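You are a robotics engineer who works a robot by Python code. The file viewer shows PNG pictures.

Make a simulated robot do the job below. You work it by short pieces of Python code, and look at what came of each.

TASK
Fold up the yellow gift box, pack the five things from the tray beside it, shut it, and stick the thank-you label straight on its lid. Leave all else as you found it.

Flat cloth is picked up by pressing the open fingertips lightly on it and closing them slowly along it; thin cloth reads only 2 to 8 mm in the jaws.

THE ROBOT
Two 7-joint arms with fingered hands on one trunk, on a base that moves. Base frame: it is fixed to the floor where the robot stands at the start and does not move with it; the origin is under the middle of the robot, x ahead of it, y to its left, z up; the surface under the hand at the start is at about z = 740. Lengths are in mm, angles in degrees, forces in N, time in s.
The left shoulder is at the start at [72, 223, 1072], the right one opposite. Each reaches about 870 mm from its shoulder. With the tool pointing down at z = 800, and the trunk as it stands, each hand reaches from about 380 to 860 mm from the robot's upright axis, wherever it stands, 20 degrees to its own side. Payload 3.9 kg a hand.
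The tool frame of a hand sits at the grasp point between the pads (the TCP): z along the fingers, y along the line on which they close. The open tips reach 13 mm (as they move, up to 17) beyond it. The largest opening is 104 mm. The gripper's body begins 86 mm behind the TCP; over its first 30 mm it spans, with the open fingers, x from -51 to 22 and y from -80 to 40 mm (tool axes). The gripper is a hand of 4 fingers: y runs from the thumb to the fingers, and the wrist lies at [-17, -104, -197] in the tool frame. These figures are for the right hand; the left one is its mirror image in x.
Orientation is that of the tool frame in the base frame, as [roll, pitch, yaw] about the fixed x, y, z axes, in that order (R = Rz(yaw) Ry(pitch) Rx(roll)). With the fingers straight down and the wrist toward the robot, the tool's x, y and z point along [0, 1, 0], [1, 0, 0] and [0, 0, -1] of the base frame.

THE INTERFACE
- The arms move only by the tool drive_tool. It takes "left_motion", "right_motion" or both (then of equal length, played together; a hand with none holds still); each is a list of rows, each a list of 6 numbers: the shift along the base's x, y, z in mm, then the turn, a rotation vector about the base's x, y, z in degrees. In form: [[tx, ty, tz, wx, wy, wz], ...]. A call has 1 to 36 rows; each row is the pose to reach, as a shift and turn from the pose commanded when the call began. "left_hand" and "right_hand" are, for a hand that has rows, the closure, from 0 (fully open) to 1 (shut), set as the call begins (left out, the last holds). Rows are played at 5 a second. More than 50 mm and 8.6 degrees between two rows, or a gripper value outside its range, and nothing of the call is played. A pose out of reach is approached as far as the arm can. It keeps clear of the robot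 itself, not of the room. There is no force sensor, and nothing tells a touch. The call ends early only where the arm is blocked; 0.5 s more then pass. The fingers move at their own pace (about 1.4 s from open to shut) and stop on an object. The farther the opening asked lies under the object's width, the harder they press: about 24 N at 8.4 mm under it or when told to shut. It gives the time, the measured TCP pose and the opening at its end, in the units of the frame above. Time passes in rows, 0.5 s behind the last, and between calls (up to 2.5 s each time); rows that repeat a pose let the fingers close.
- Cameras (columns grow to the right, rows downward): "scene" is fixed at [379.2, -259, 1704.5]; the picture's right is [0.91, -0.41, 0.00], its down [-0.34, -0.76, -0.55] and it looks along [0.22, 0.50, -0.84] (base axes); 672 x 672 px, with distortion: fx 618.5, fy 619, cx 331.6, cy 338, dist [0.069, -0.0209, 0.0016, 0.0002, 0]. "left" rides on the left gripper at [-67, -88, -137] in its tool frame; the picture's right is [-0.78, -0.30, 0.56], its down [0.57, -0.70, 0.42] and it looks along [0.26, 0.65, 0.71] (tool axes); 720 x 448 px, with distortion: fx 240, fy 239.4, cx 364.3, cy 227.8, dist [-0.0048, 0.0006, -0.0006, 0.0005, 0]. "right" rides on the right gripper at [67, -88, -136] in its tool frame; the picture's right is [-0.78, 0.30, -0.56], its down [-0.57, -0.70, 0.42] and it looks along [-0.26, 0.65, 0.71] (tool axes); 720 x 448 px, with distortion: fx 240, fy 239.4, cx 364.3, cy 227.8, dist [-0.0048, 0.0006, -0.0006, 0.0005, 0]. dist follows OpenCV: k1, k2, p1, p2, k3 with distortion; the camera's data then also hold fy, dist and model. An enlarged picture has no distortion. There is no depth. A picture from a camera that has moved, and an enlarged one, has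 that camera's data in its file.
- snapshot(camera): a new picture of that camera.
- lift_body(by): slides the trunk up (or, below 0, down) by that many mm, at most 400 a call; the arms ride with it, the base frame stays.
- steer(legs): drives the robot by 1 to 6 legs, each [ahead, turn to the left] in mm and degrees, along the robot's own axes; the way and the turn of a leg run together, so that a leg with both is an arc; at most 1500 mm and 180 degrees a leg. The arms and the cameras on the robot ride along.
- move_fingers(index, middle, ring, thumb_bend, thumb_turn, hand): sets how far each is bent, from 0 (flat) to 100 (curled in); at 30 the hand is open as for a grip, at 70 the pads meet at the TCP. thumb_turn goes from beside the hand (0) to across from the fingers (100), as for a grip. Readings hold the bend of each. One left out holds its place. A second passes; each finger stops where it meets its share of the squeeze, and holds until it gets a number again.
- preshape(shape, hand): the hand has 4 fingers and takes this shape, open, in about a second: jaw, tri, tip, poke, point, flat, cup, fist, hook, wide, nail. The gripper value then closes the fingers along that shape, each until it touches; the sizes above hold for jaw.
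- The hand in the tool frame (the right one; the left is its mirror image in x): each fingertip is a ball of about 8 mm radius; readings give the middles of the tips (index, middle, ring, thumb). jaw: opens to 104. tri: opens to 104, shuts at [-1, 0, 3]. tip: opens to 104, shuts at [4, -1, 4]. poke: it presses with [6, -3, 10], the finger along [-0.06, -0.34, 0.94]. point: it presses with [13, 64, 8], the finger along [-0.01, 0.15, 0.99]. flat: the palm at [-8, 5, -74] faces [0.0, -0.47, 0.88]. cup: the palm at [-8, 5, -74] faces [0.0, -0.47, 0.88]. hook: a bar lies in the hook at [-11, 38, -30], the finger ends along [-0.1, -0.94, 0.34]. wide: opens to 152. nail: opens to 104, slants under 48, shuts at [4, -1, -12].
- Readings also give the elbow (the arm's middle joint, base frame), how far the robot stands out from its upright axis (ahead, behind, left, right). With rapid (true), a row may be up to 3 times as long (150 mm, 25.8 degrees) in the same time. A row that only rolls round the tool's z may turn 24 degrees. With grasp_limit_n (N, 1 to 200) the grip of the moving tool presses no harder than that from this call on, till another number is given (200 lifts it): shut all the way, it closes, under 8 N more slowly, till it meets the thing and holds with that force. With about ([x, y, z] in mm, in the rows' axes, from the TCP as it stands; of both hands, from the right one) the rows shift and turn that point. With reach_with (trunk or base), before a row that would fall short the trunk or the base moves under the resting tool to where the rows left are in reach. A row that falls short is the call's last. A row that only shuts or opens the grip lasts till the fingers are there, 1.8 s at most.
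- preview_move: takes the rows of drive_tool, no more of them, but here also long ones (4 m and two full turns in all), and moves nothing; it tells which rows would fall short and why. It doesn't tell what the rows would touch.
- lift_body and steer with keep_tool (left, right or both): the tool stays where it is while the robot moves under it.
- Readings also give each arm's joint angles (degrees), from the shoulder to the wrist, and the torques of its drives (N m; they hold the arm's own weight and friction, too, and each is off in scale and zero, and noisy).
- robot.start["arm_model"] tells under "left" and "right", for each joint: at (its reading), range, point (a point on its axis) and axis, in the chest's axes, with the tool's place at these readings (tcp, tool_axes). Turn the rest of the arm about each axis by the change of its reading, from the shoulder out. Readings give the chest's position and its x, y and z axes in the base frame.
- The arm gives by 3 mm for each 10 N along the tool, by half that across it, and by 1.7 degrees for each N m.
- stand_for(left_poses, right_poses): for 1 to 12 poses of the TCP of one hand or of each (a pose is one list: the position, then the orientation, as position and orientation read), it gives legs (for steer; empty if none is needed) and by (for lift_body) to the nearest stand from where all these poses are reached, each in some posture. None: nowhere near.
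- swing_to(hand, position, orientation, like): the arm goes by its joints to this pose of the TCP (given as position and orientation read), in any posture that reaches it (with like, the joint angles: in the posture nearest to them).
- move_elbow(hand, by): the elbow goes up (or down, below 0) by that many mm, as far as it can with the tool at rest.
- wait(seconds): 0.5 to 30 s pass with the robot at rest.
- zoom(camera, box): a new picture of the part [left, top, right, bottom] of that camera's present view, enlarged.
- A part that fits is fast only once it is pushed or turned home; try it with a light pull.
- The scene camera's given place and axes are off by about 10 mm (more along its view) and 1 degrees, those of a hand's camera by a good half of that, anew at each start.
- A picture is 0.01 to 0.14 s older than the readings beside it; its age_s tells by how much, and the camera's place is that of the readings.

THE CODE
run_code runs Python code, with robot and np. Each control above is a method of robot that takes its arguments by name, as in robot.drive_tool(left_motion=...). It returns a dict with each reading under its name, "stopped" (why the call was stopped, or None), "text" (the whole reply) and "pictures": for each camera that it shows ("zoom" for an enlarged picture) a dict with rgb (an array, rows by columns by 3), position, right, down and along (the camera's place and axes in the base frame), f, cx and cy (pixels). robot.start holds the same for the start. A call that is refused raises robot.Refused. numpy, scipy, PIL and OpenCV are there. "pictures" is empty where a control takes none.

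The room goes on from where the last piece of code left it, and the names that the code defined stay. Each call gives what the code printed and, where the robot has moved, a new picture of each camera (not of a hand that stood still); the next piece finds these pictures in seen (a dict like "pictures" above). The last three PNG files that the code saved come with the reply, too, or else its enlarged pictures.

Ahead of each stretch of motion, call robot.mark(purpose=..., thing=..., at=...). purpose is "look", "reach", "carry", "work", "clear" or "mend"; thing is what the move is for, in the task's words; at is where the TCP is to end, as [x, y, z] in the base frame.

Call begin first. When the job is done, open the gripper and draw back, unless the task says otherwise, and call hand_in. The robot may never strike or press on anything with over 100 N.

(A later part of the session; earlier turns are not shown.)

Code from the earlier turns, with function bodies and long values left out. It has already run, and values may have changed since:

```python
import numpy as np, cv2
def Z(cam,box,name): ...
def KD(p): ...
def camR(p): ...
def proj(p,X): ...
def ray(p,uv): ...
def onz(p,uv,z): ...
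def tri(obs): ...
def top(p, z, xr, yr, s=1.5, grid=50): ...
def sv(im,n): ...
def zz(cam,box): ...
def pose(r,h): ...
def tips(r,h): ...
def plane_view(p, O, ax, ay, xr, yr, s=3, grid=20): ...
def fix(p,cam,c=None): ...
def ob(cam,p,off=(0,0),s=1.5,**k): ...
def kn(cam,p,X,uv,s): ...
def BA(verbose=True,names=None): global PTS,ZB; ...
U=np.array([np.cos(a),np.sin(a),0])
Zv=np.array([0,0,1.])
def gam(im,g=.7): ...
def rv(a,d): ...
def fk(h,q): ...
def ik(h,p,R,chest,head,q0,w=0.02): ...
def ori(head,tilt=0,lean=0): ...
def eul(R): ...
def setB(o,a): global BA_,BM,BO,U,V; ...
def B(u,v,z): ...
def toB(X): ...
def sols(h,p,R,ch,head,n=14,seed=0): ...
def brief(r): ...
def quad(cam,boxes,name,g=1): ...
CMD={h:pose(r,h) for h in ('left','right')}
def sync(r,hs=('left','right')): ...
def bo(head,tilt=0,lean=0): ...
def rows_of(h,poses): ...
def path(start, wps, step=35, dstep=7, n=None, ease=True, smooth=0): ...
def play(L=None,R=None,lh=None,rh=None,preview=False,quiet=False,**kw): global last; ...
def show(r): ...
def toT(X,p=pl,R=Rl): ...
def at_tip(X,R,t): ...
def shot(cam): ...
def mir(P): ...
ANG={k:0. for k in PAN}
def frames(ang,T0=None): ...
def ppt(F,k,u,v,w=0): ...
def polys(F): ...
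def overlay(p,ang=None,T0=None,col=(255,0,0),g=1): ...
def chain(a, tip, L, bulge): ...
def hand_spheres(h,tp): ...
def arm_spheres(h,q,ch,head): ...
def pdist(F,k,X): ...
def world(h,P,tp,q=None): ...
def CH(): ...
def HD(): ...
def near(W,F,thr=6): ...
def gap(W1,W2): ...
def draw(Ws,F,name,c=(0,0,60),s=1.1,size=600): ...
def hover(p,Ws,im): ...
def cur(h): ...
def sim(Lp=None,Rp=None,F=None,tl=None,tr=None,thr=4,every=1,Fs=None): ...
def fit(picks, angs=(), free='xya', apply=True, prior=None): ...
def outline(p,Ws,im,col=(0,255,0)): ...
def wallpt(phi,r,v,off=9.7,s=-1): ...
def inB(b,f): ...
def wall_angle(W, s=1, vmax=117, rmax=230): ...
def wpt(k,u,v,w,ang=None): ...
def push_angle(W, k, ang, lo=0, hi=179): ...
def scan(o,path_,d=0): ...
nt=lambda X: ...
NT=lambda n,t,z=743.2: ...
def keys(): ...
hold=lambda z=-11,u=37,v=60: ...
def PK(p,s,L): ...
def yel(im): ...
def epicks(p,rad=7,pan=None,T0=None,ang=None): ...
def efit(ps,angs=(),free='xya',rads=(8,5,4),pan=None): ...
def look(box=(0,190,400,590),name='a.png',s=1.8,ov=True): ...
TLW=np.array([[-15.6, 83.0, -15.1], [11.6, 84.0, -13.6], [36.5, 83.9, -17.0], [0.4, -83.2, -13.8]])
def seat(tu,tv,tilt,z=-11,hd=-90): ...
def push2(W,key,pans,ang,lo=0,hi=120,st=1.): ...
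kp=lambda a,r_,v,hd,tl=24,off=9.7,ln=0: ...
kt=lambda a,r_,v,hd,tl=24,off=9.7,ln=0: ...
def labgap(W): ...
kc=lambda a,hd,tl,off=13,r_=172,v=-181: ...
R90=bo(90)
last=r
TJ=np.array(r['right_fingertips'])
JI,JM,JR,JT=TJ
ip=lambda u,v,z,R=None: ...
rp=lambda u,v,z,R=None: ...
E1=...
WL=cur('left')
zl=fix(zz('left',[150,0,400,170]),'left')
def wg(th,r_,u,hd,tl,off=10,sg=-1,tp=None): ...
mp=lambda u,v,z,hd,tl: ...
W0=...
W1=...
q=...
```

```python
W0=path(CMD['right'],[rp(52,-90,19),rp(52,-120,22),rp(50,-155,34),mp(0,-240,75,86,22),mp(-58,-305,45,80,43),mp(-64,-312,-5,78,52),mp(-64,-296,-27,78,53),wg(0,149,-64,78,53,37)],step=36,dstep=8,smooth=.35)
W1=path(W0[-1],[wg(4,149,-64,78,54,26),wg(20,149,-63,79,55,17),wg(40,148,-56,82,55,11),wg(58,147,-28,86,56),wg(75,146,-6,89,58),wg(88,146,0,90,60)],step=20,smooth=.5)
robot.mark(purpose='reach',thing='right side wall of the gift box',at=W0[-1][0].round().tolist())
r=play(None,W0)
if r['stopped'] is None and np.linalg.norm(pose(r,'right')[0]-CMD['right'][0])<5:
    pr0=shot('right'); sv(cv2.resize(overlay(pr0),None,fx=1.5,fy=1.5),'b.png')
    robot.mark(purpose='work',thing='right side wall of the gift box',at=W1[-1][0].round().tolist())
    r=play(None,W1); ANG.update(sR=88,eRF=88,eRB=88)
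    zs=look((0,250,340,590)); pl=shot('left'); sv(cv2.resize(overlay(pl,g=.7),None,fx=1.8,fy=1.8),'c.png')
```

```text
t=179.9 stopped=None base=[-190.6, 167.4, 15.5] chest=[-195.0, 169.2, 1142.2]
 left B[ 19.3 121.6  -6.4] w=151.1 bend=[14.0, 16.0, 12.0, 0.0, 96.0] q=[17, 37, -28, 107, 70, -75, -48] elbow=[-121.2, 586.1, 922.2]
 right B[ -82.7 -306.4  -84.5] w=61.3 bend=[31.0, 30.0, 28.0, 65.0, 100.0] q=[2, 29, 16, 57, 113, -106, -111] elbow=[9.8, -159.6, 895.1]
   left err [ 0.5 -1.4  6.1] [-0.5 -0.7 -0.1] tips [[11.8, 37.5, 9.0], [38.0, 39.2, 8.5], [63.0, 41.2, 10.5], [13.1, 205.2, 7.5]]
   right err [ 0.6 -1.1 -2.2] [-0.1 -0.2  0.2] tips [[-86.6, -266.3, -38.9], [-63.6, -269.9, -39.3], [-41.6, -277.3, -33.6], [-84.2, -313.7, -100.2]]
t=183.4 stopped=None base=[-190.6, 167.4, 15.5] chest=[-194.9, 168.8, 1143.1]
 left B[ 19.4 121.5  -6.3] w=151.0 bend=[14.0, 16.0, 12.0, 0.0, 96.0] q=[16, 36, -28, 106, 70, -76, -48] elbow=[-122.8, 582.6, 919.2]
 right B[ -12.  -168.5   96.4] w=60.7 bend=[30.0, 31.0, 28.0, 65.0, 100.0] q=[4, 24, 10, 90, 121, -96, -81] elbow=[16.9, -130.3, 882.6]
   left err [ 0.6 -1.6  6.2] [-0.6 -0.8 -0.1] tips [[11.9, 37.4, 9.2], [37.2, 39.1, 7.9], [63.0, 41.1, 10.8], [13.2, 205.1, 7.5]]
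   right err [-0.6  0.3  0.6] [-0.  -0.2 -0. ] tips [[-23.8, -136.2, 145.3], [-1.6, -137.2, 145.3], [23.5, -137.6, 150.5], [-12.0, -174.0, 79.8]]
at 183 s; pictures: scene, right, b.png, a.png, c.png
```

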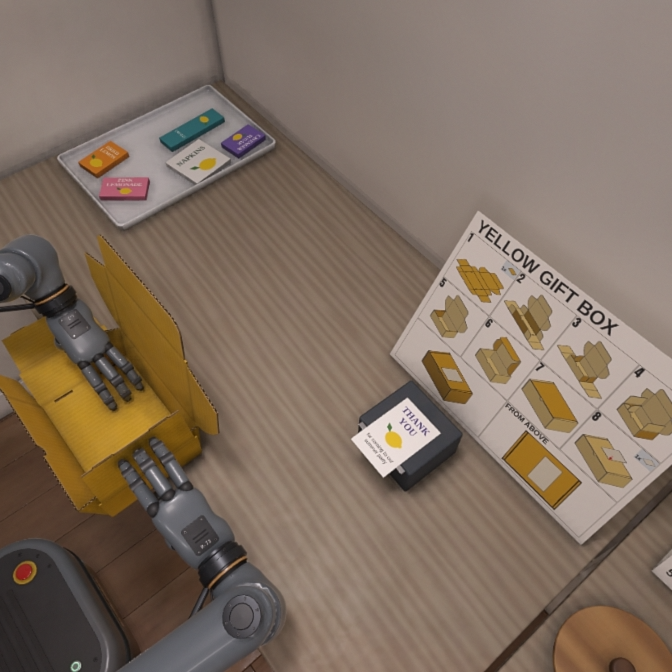

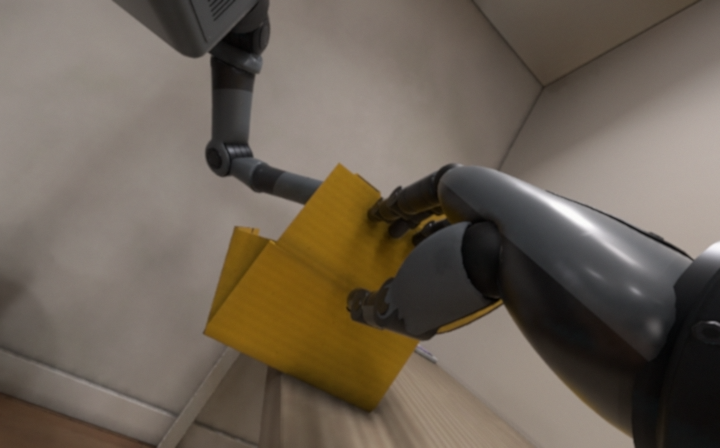

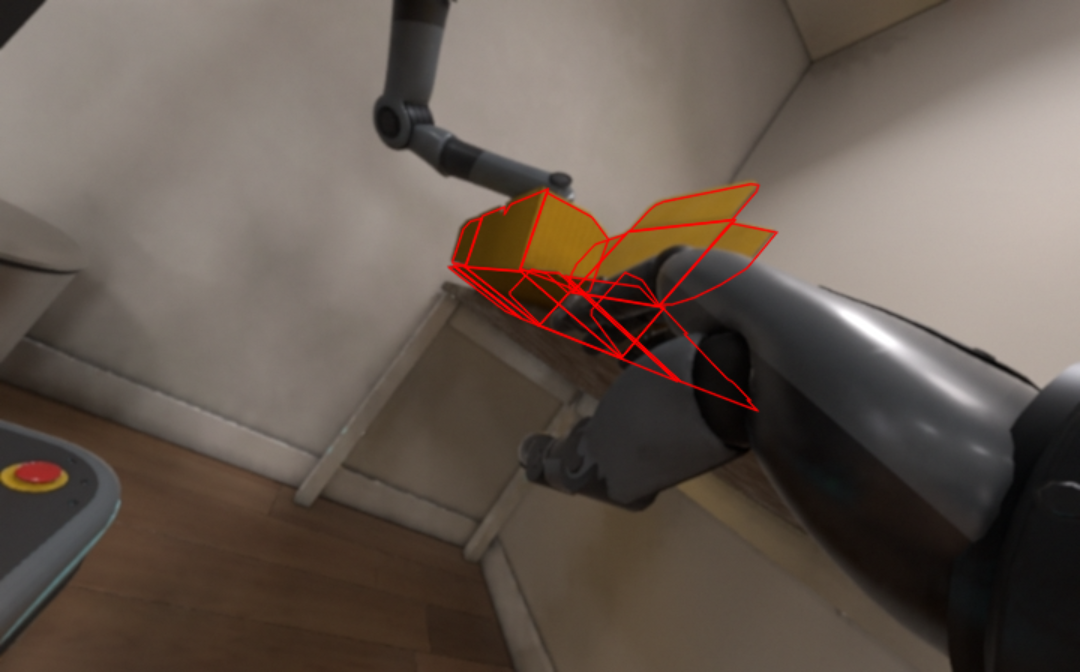

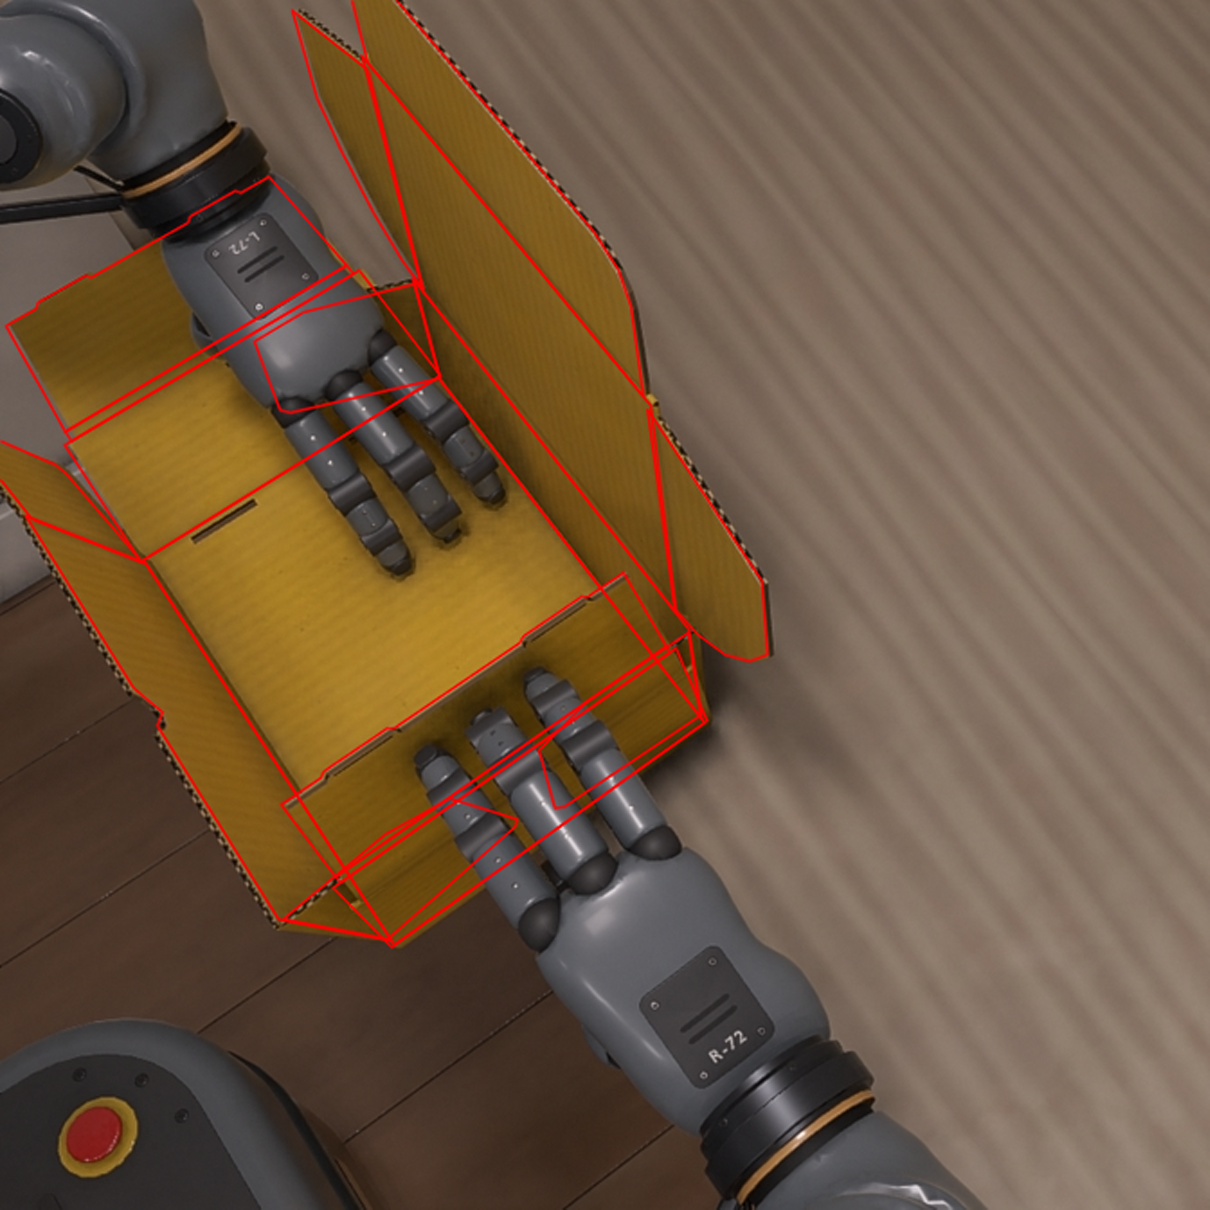

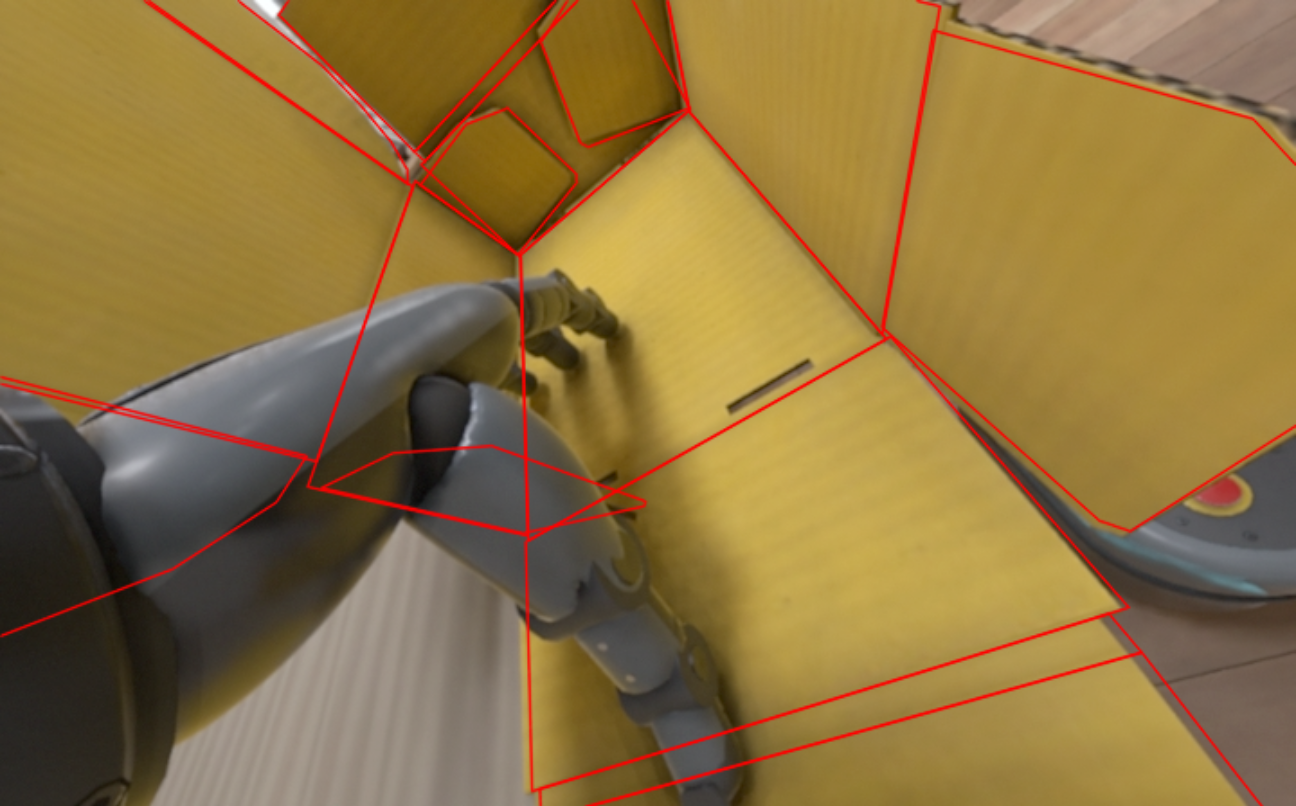

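```python
zr=fix(zz('right',[180,140,460,430]),'right'); zl=fix(zz('left',[200,0,420,160]),'left')
ANG.update(sR=84,pR=4,iR=4)
efit([zr,zs],angs=('sR','pR','F'),free='',pan=['sR','iR','F','eRF'],rads=(12,7,4))
sv(np.hstack([gam(zr['rgb'],.6),overlay(zr,g=.6)]),'a.png'); sv(np.hstack([gam(zl['rgb'],.55),overlay(zl,g=.55)]),'b.png')
```

```text
n,t [317.8 217.6] head 1.1 zrp [0. 0. 0.] {'sR': 76.9, 'pR': 16.0, 'F': 72.4} med res 0.44 {'sR': 30, 'iR': 7, 'F': 38, 'eRF': 11}
at 183 s; pictures: a.png, b.png
```

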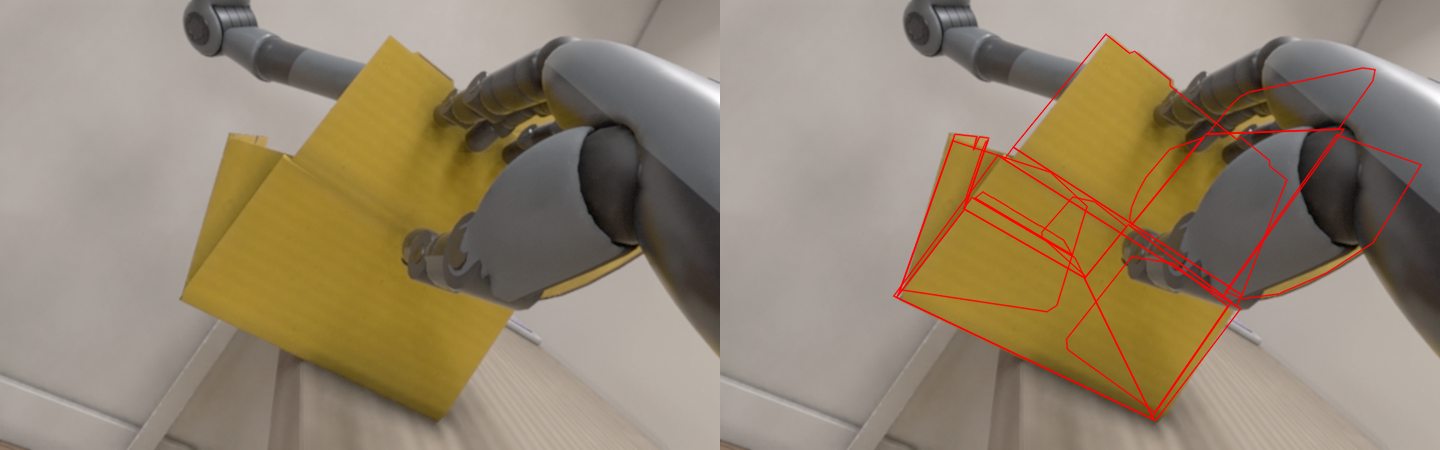

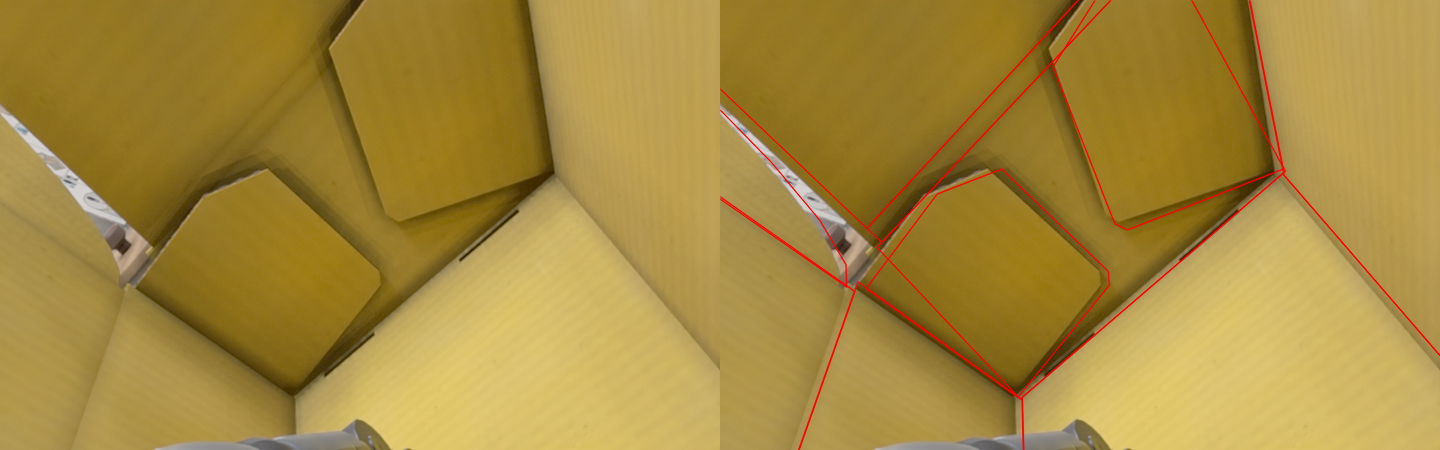

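```python
TJ=np.array(last['right_fingertips']); JT=np.array([0,-16.5,3.5]); print(TJ)
th=lambda v,z,tl,u=-10: at_tip(B(u,v,z),bo(90,tl),JT)
Rb=path(CMD['right'],[th(-150,68,59),th(-132,60,57),th(-130.5,57,45),th(-130.5,53,30),th(-130.5,50,15)],step=13,dstep=5,smooth=.5)
print(len(Rb))
robot.mark(purpose='work',thing='right inner flap of the gift box',at=Rb[-1][0].round().tolist())
r=play(None,Rb); ANG.update(sR=90,pR=50,iR=43,eRF=90,eRB=90)
zr=fix(zz('right',[150,100,480,430]),'right'); zl=fix(zz('left',[170,0,430,190]),'left')
sv(np.hstack([gam(zr['rgb'],.6),overlay(zr,g=.6)]),'a.png'); sv(np.hstack([gam(zl['rgb'],.55),overlay(zl,g=.55)]),'b.png'); zs=look((0,250,340,590),'c.png')
```

```text
[[ 11.6  58.5   3.5]
 [-10.6  58.    2.7]
 [-35.7  62.2  -0.2]
 [  0.  -17.1   3.5]]
14
t=186.7 stopped=None base=[-190.6, 167.4, 15.5] chest=[-197.4, 166.3, 1144.2]
 left B[ 18.8 122.5  -6.7] w=151.1 bend=[14.0, 15.0, 12.0, 0.0, 96.0] q=[16, 36, -28, 106, 69, -76, -48] elbow=[-124.0, 579.8, 919.5]
 right B[  -9.6 -115.7   74.6] w=59.8 bend=[32.0, 29.0, 28.0, 65.0, 100.0] q=[8, 34, -11, 115, 87, -82, -58] elbow=[42.1, -160.4, 907.2]
   left err [-0.1 -0.6  5.8] [-0.3 -0.8  0.3] tips [[11.8, 38.3, 8.3], [37.2, 39.7, 6.8], [62.9, 42.3, 10.0], [12.9, 206.5, 8.1]]
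   right err [ 0.4 -0.3 16.9] [ 4.1 -1.3  0.3] tips [[-22.1, -61.1, 90.3], [0.6, -57.6, 91.9], [25.4, -56.9, 95.9], [-9.3, -130.8, 65.7]]
at 187 s; pictures: scene, right, a.png, b.png, c.png
```

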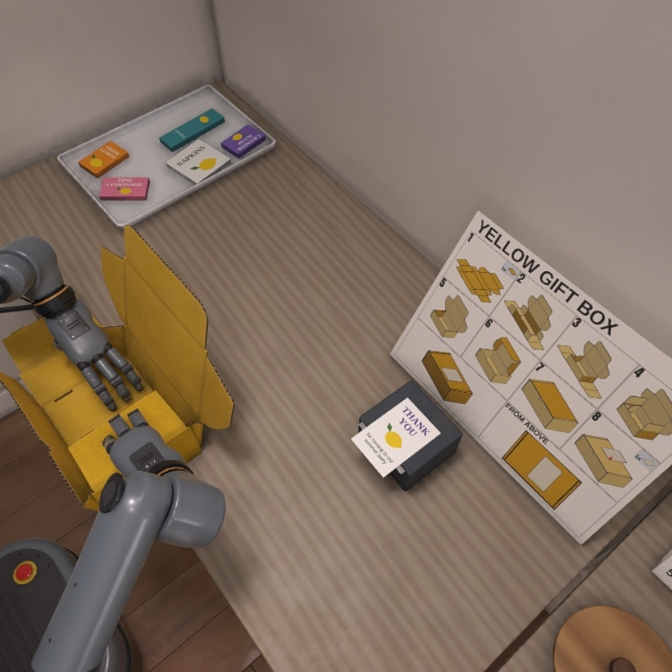

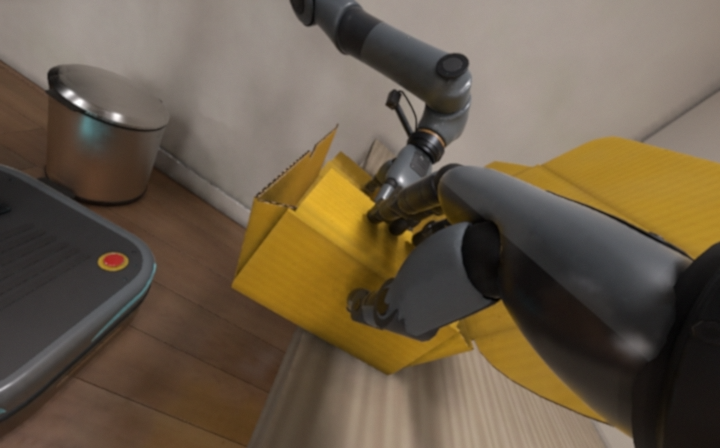

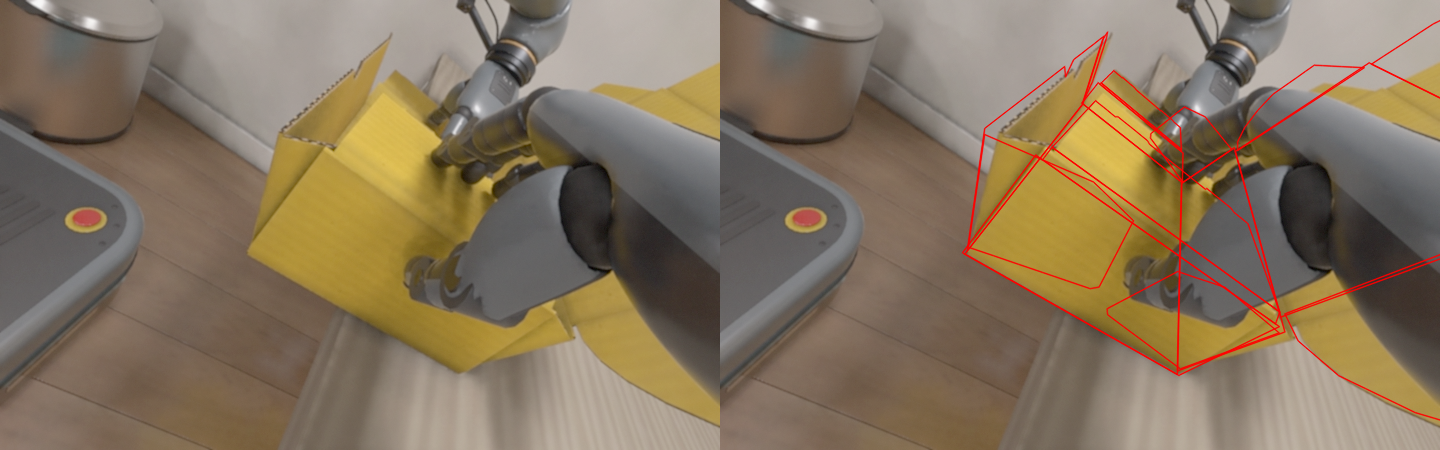

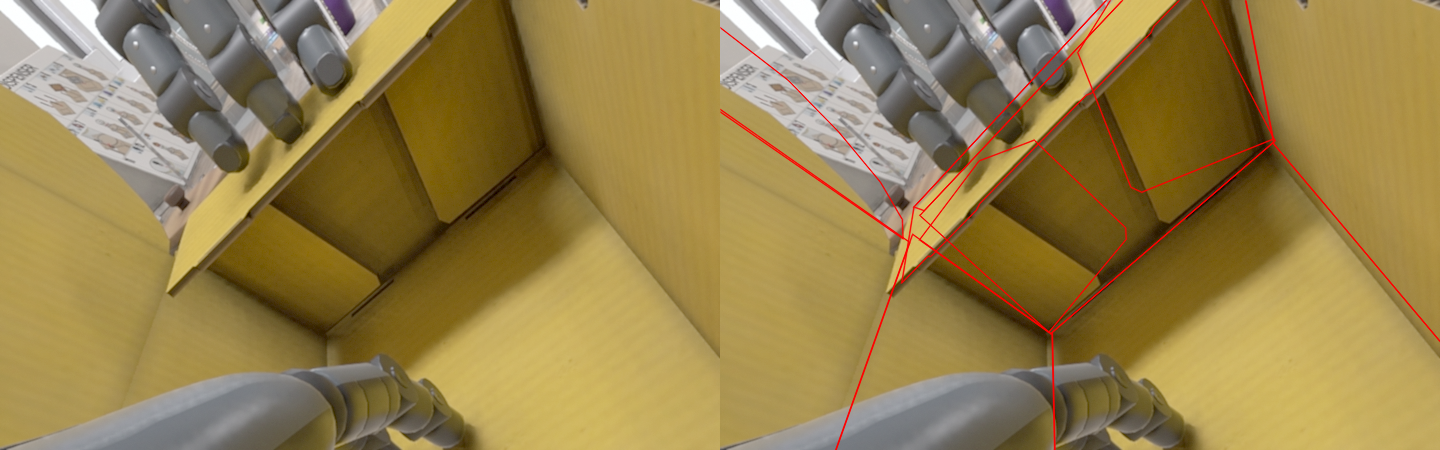

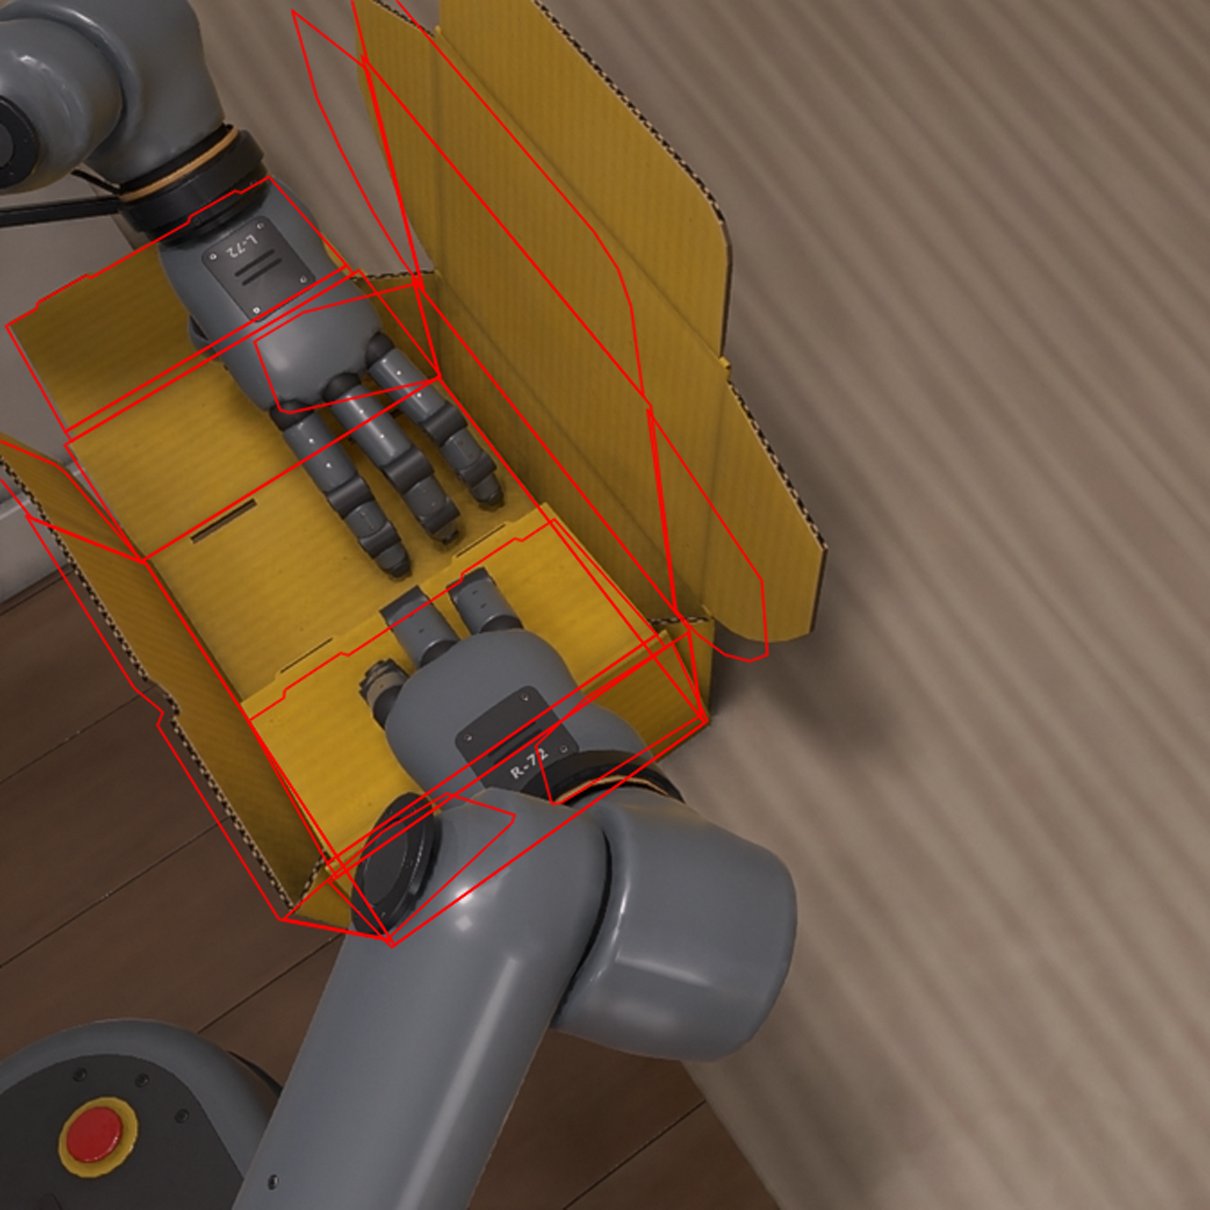

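```python
ANG.update(K=72,F=78,pR=45,iR=45,lid=-1)
pk=PK(zs,1.8,[('dR',283.3,-181.2,825,548),('lid',314,-110,727,368),('K',160,-117.7,712,617),('K',160,117.7,437,272),('F',-160,-117.7,292,907),('iR',73.2,-287.5,545,503),('iR',-73.2,-287.5,242,708)])
fit(pk,angs=('K','lid','F','iR','sR'),free='')
for k in ('eRF','eRB'): ANG[k]=120
fit(PK(zl,1,[('eRB',82.5,-188,380,283),('eRB',86.5,-192.2,376,276),('eRF',-82.5,-188,447,223),('eRF',-86.5,-192.2,439,220)]),angs=('eRF','eRB'),free='')
sv(cv2.resize(np.vstack([gam(zl['rgb'],.5),overlay(zl,g=.5)]),None,fx=1.5,fy=1.5),'b.png')
z4=fix(zz('scene',[60,390,260,540]),'scene'); sv(np.hstack([gam(z4['rgb'],.7),overlay(z4,g=.7)]),'a.png')
zl2=fix(zz('left',[150,170,450,370]),'left'); sv(np.vstack([gam(zl2['rgb'],.6),overlay(zl2,g=.6)]),'c.png')
```

```text
shift [0. 0. 0. 0. 0. 0.] {'K': np.float64(74.3), 'lid': np.float64(-0.1), 'F': np.float64(77.2), 'iR': np.float64(41.4), 'sR': np.float64(94.1)} res mm [1.4 0.7 0.5 2.1 0.  1.4 1.6]
shift [0. 0. 0. 0. 0. 0.] {'eRF': np.float64(117.5), 'eRB': np.float64(125.8)} res mm [0.9 1.  1.1 0.8]
at 187 s; pictures: b.png, a.png, c.png
```

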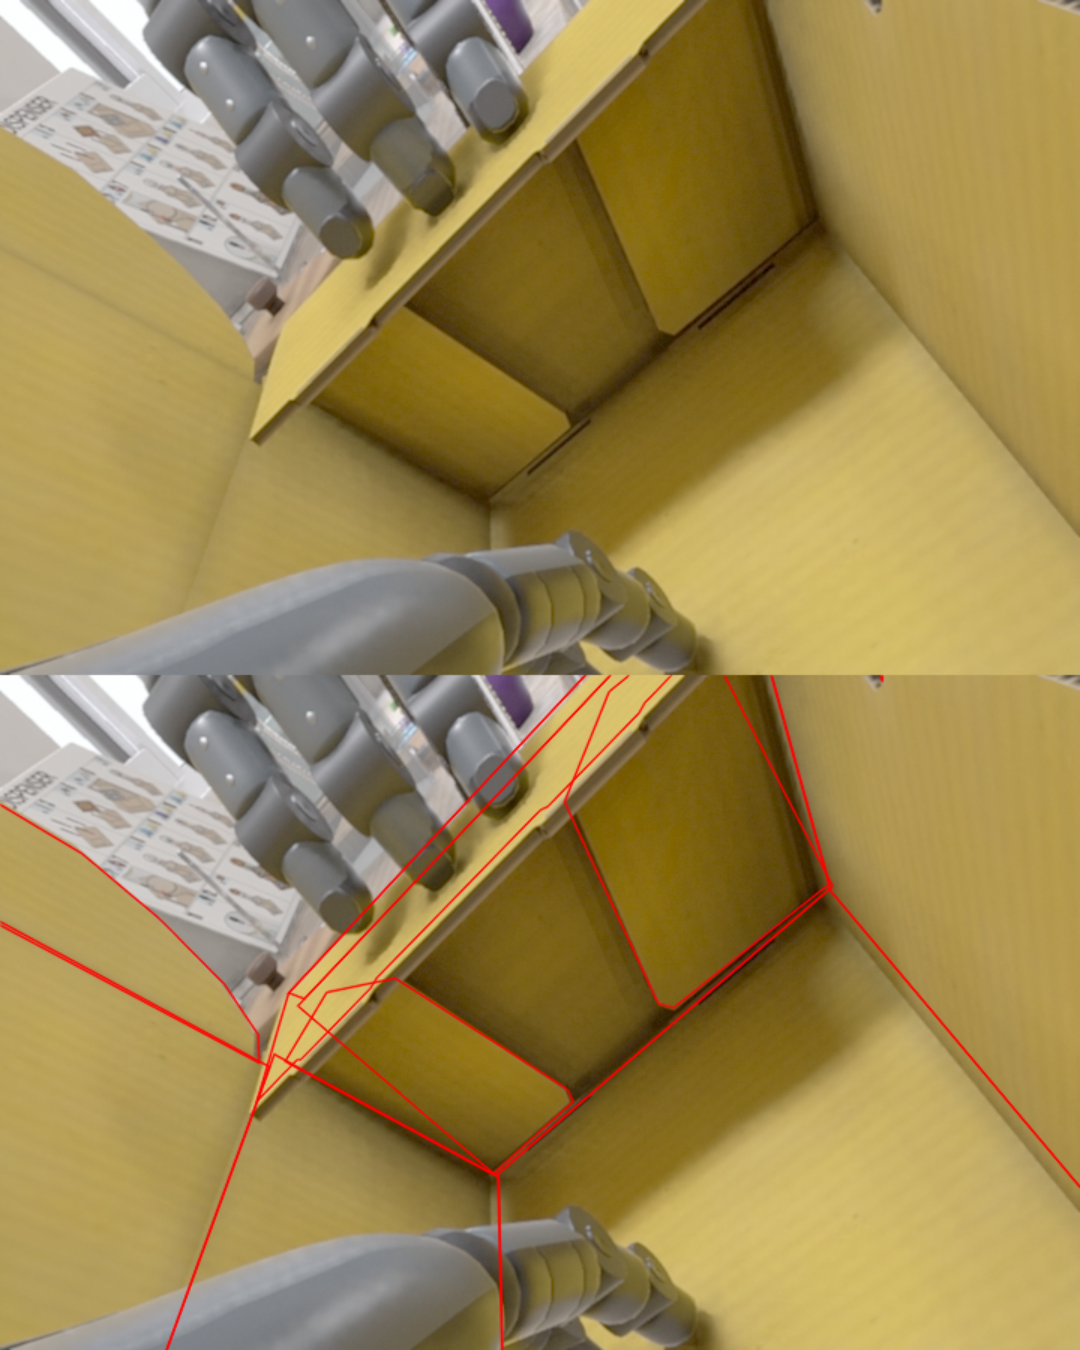

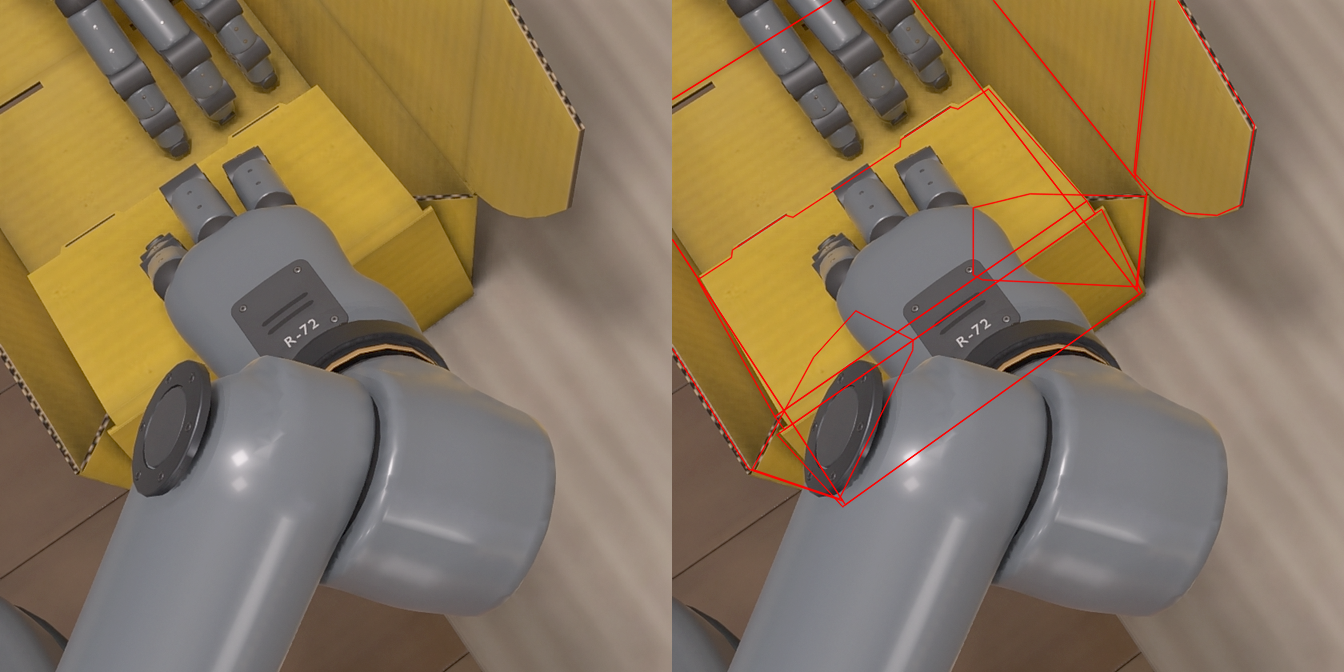

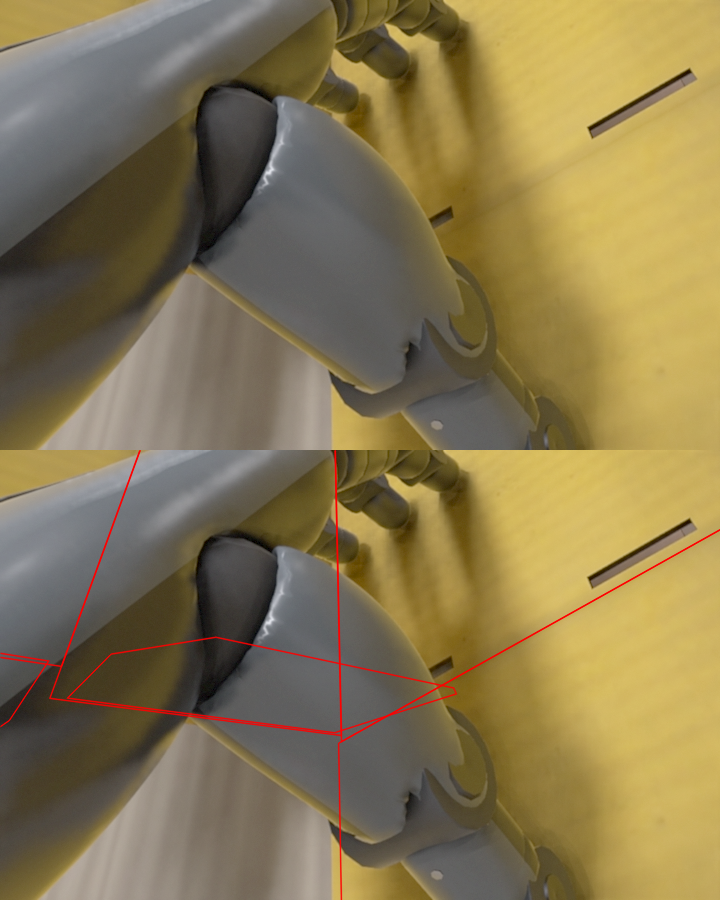

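```python
JM=np.array([-10.6,58.5,3.2])
mp=lambda u,v,z,hd,tl: at_tip(B(u,v,z),bo(hd,tl),JM)
print(toB(CMD['right'][0]+CMD['right'][1]@JM))
Rb=path(CMD['right'],[mp(1,-60,88,90,19),mp(1,-67,99,90,22),mp(1,-69,106,90,26)],step=9,n=6,smooth=.3)
print(toB(Rb[-1][0]+Rb[-1][1]@JT))
robot.mark(purpose='mend',thing='right inner flap of the gift box',at=Rb[-1][0].round().tolist())
r=play(None,Rb); ANG.update(sR=87,pR=48,iR=35,eRF=88,eRB=88)
def views():
    global zr,zl,zs
    zr=fix(zz('right',[150,100,480,430]),'right'); zl=fix(zz('left',[170,0,430,190]),'left')
    sv(np.hstack([gam(zr['rgb'],.6),overlay(zr,g=.6)]),'a.png'); sv(np.hstack([gam(zl['rgb'],.55),overlay(zl,g=.55)]),'b.png'); zs=look((0,250,340,590),'c.png')
views()
```

```text
[  0.6 -58.1  69.7]
[  -9.6 -136.3   72.9]
t=189.2 stopped=None base=[-190.6, 167.4, 15.5] chest=[-194.6, 168.2, 1141.6]
 left B[ 19.1 121.9  -6.7] w=151.0 bend=[14.0, 16.0, 12.0, 0.0, 96.0] q=[16, 36, -28, 106, 70, -76, -48] elbow=[-124.7, 578.4, 919.0]
 right B[ -10.4 -122.1   82.2] w=64.2 bend=[28.0, 31.0, 28.0, 65.0, 100.0] q=[6, 33, -6, 113, 94, -83, -62] elbow=[30.9, -160.5, 903.4]
   left err [ 0.3 -1.2  5.8] [-0.8 -0.6 -0.1] tips [[11.7, 37.8, 9.0], [36.8, 38.8, 6.6], [62.8, 41.5, 10.4], [12.9, 205.9, 6.6]]
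   right err [-0.8  0.9 -1. ] [ 0.4 -0.3  0.3] tips [[-23.8, -66.4, 107.3], [1.2, -67.0, 104.9], [24.9, -66.3, 110.2], [-10.3, -135.8, 71.5]]
at 189 s; pictures: scene, right, a.png, b.png, c.png
```

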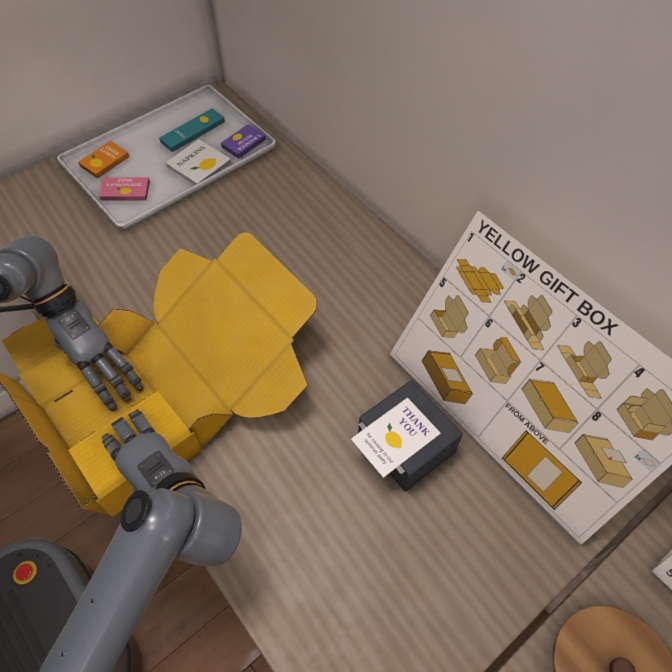

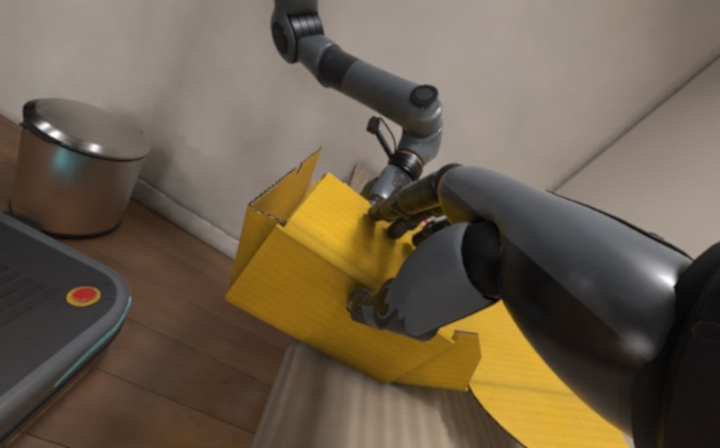

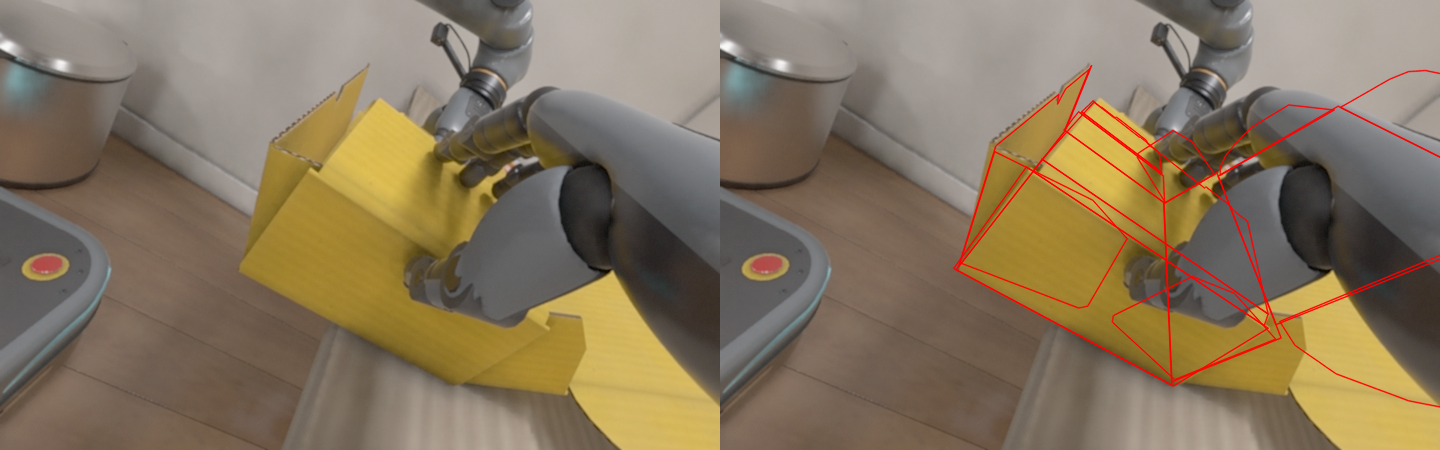

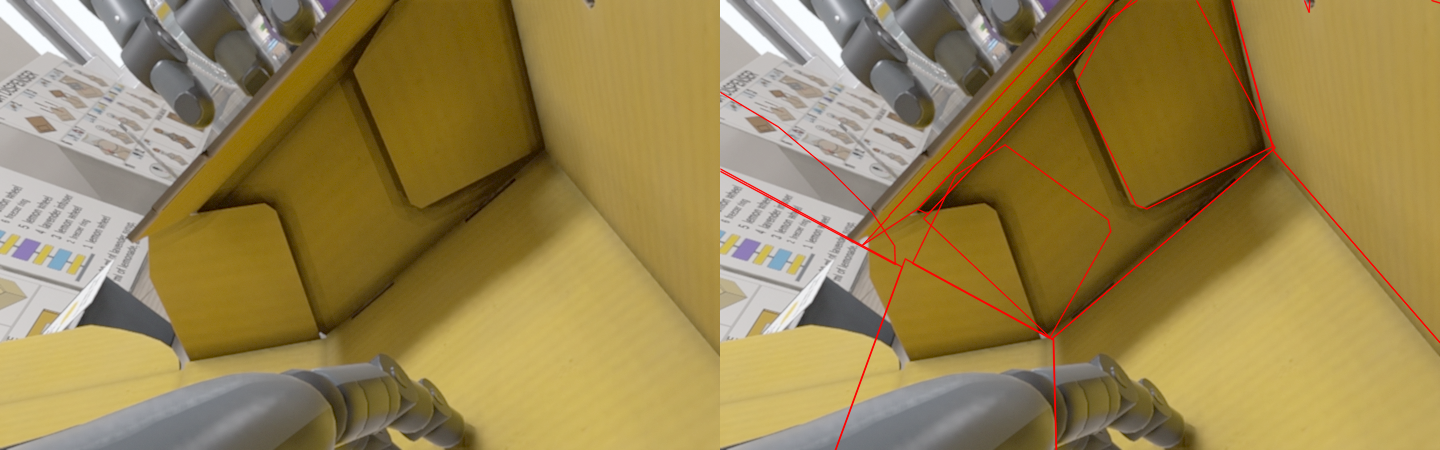

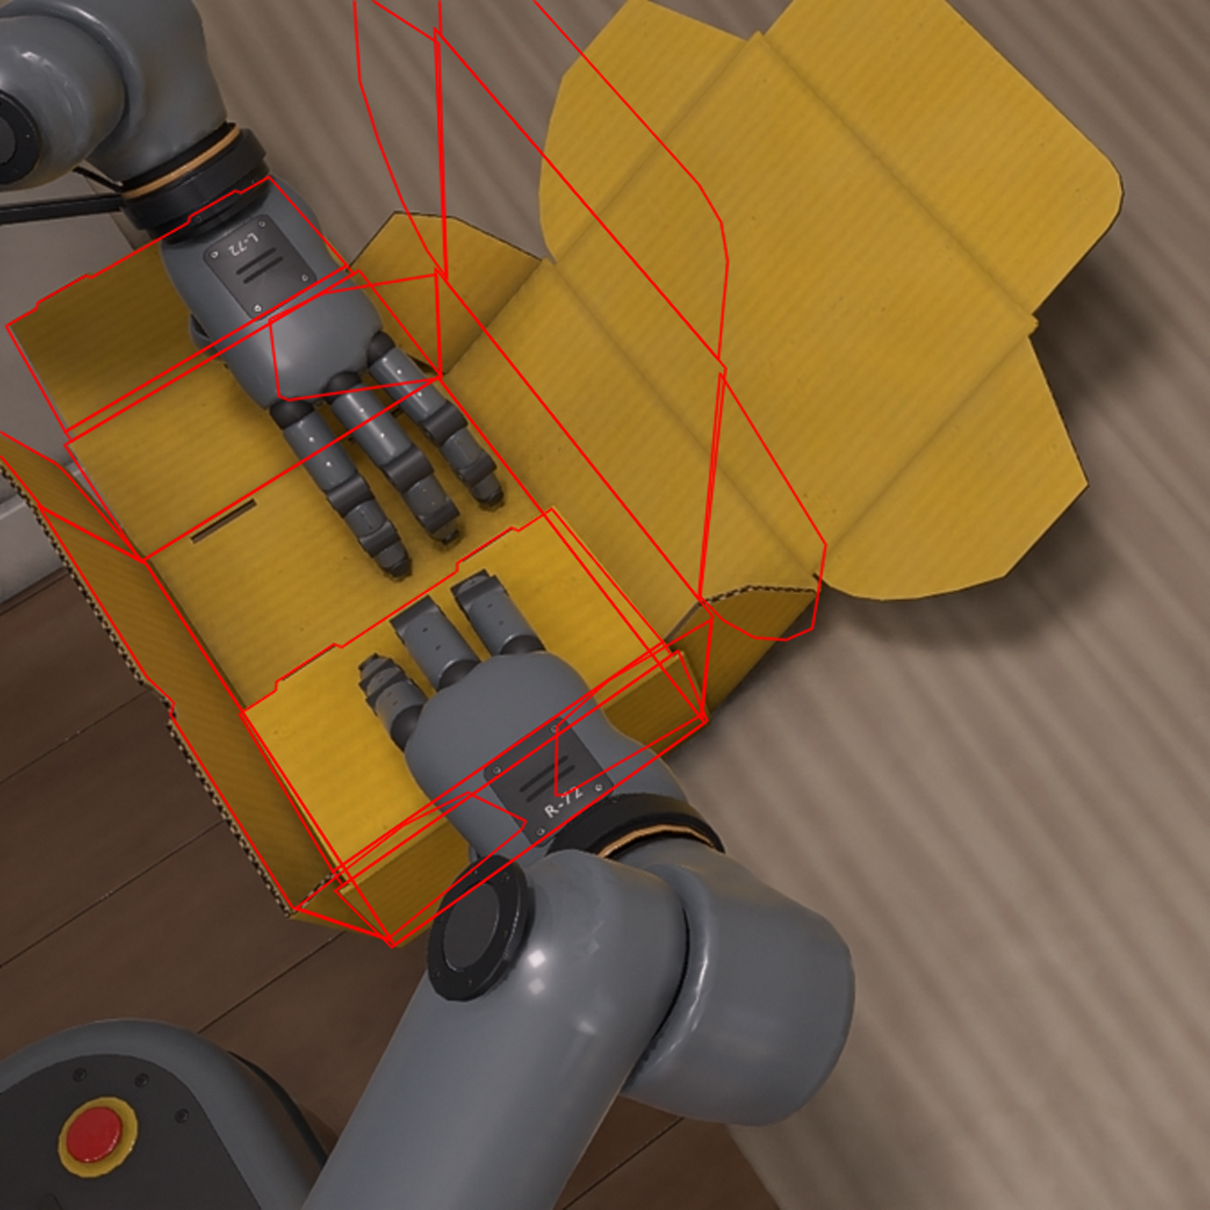

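```python
ANG.update(K=26,lid=-1.5,eLB=55,eRB=84)
Rb=path(CMD['right'],[mp(1,-95,130,90,38),mp(1,-135,140,90,50),mp(1,-180,132,90,54),mp(1,-205,122,90,54)],step=22,smooth=.6)
pL,RL=CMD['left']
Lq=[CMD['left']]*(len(Rb)-2)+path(CMD['left'],[(pL+Zv*35-U*8,RL),(B(35,135,105),bo(-90,0,6))],step=28,smooth=.5)
print(len(Rb),len(Lq), toB(B(0,0,0)+bo(-90,0,20)@np.array([0,0,-100.])))
W=sim(Lq,Rb,F=frames({**ANG,'sR':45,'pR':32,'iR':17}),tl=TLW,tr=TJ,thr=3,every=2)
```

```text
9 13 [-34.2  -0.   94. ]
0 gap (127.4, 'midP', 'ringT')  L {'base/idxT': -4.5, 'base/midT': -7.1, 'base/ringT': -4.6, 'sL/thT': -5.0, 'pL/thT': -6.5, 'iL/thT': -4.2, 'table/idxT': -2.5, 'table/midT': -5.1, 'table/ringT': -2.6, 'table/thT': -4.5} R {'iR/thB': -11.7, 'iR/thM': -10.7}
2 gap (161.6, 'midP', 'ringT')  L {'base/idxT': -4.5, 'base/midT': -7.1, 'base/ringT': -4.6, 'sL/thT': -5.0, 'pL/thT': -6.5, 'iL/thT': -4.2, 'table/idxT': -2.5, 'table/midT': -5.1, 'table/ringT': -2.6, 'table/thT': -4.5} R {'iR/thM': -11.0, 'iR/thT': -10.0}
4 gap (202.1, 'midP', 'ringT')  L {'base/idxT': -4.5, 'base/midT': -7.1, 'base/ringT': -4.6, 'sL/thT': -5.0, 'pL/thT': -6.5, 'iL/thT': -4.2, 'table/idxT': -2.5, 'table/midT': -5.1, 'table/ringT': -2.6, 'table/thT': -4.5} R {'iR/idxP': 0.2, 'iR/idxM': -3.6, 'iR/thT': 1.2}
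6 gap (235.5, 'midM', 'ringT')  L {'base/idxT': -4.5, 'base/midT': -7.1, 'base/ringT': -4.6, 'sL/thT': -5.0, 'pL/thT': -6.5, 'iL/thT': -4.2, 'table/idxT': -2.5, 'table/midT': -5.1, 'table/ringT': -2.6, 'table/thT': -4.5} R {'iR/idxT': -2.7, 'iR/midT': -1.8, 'iR/ringT': -1.5}
8 gap (240.8, 'midM', 'ringT')  L {} R {}
10 gap (236.5, 'midM', 'ringT')  L {} R {}
12 gap (240.2, 'midM', 'ringT')  L {} R {}
q {'left': array([ 20.9,  41.7, -20.1, 117.2,  74.7, -83.9, -46. ]), 'right': array([   7.1,   30.7,   12.8,   81.9,  120.6, -103. ,  -83.6])}
at 189 s; pictures: none, as the robot has not moved
```

```python
look(ov=False)
sv(gam(shot('left')['rgb']),'l.png'); sv(gam(shot('right')['rgb']),'r.png')
```

```text
at 189 s; pictures: a.png, l.png, r.png
```

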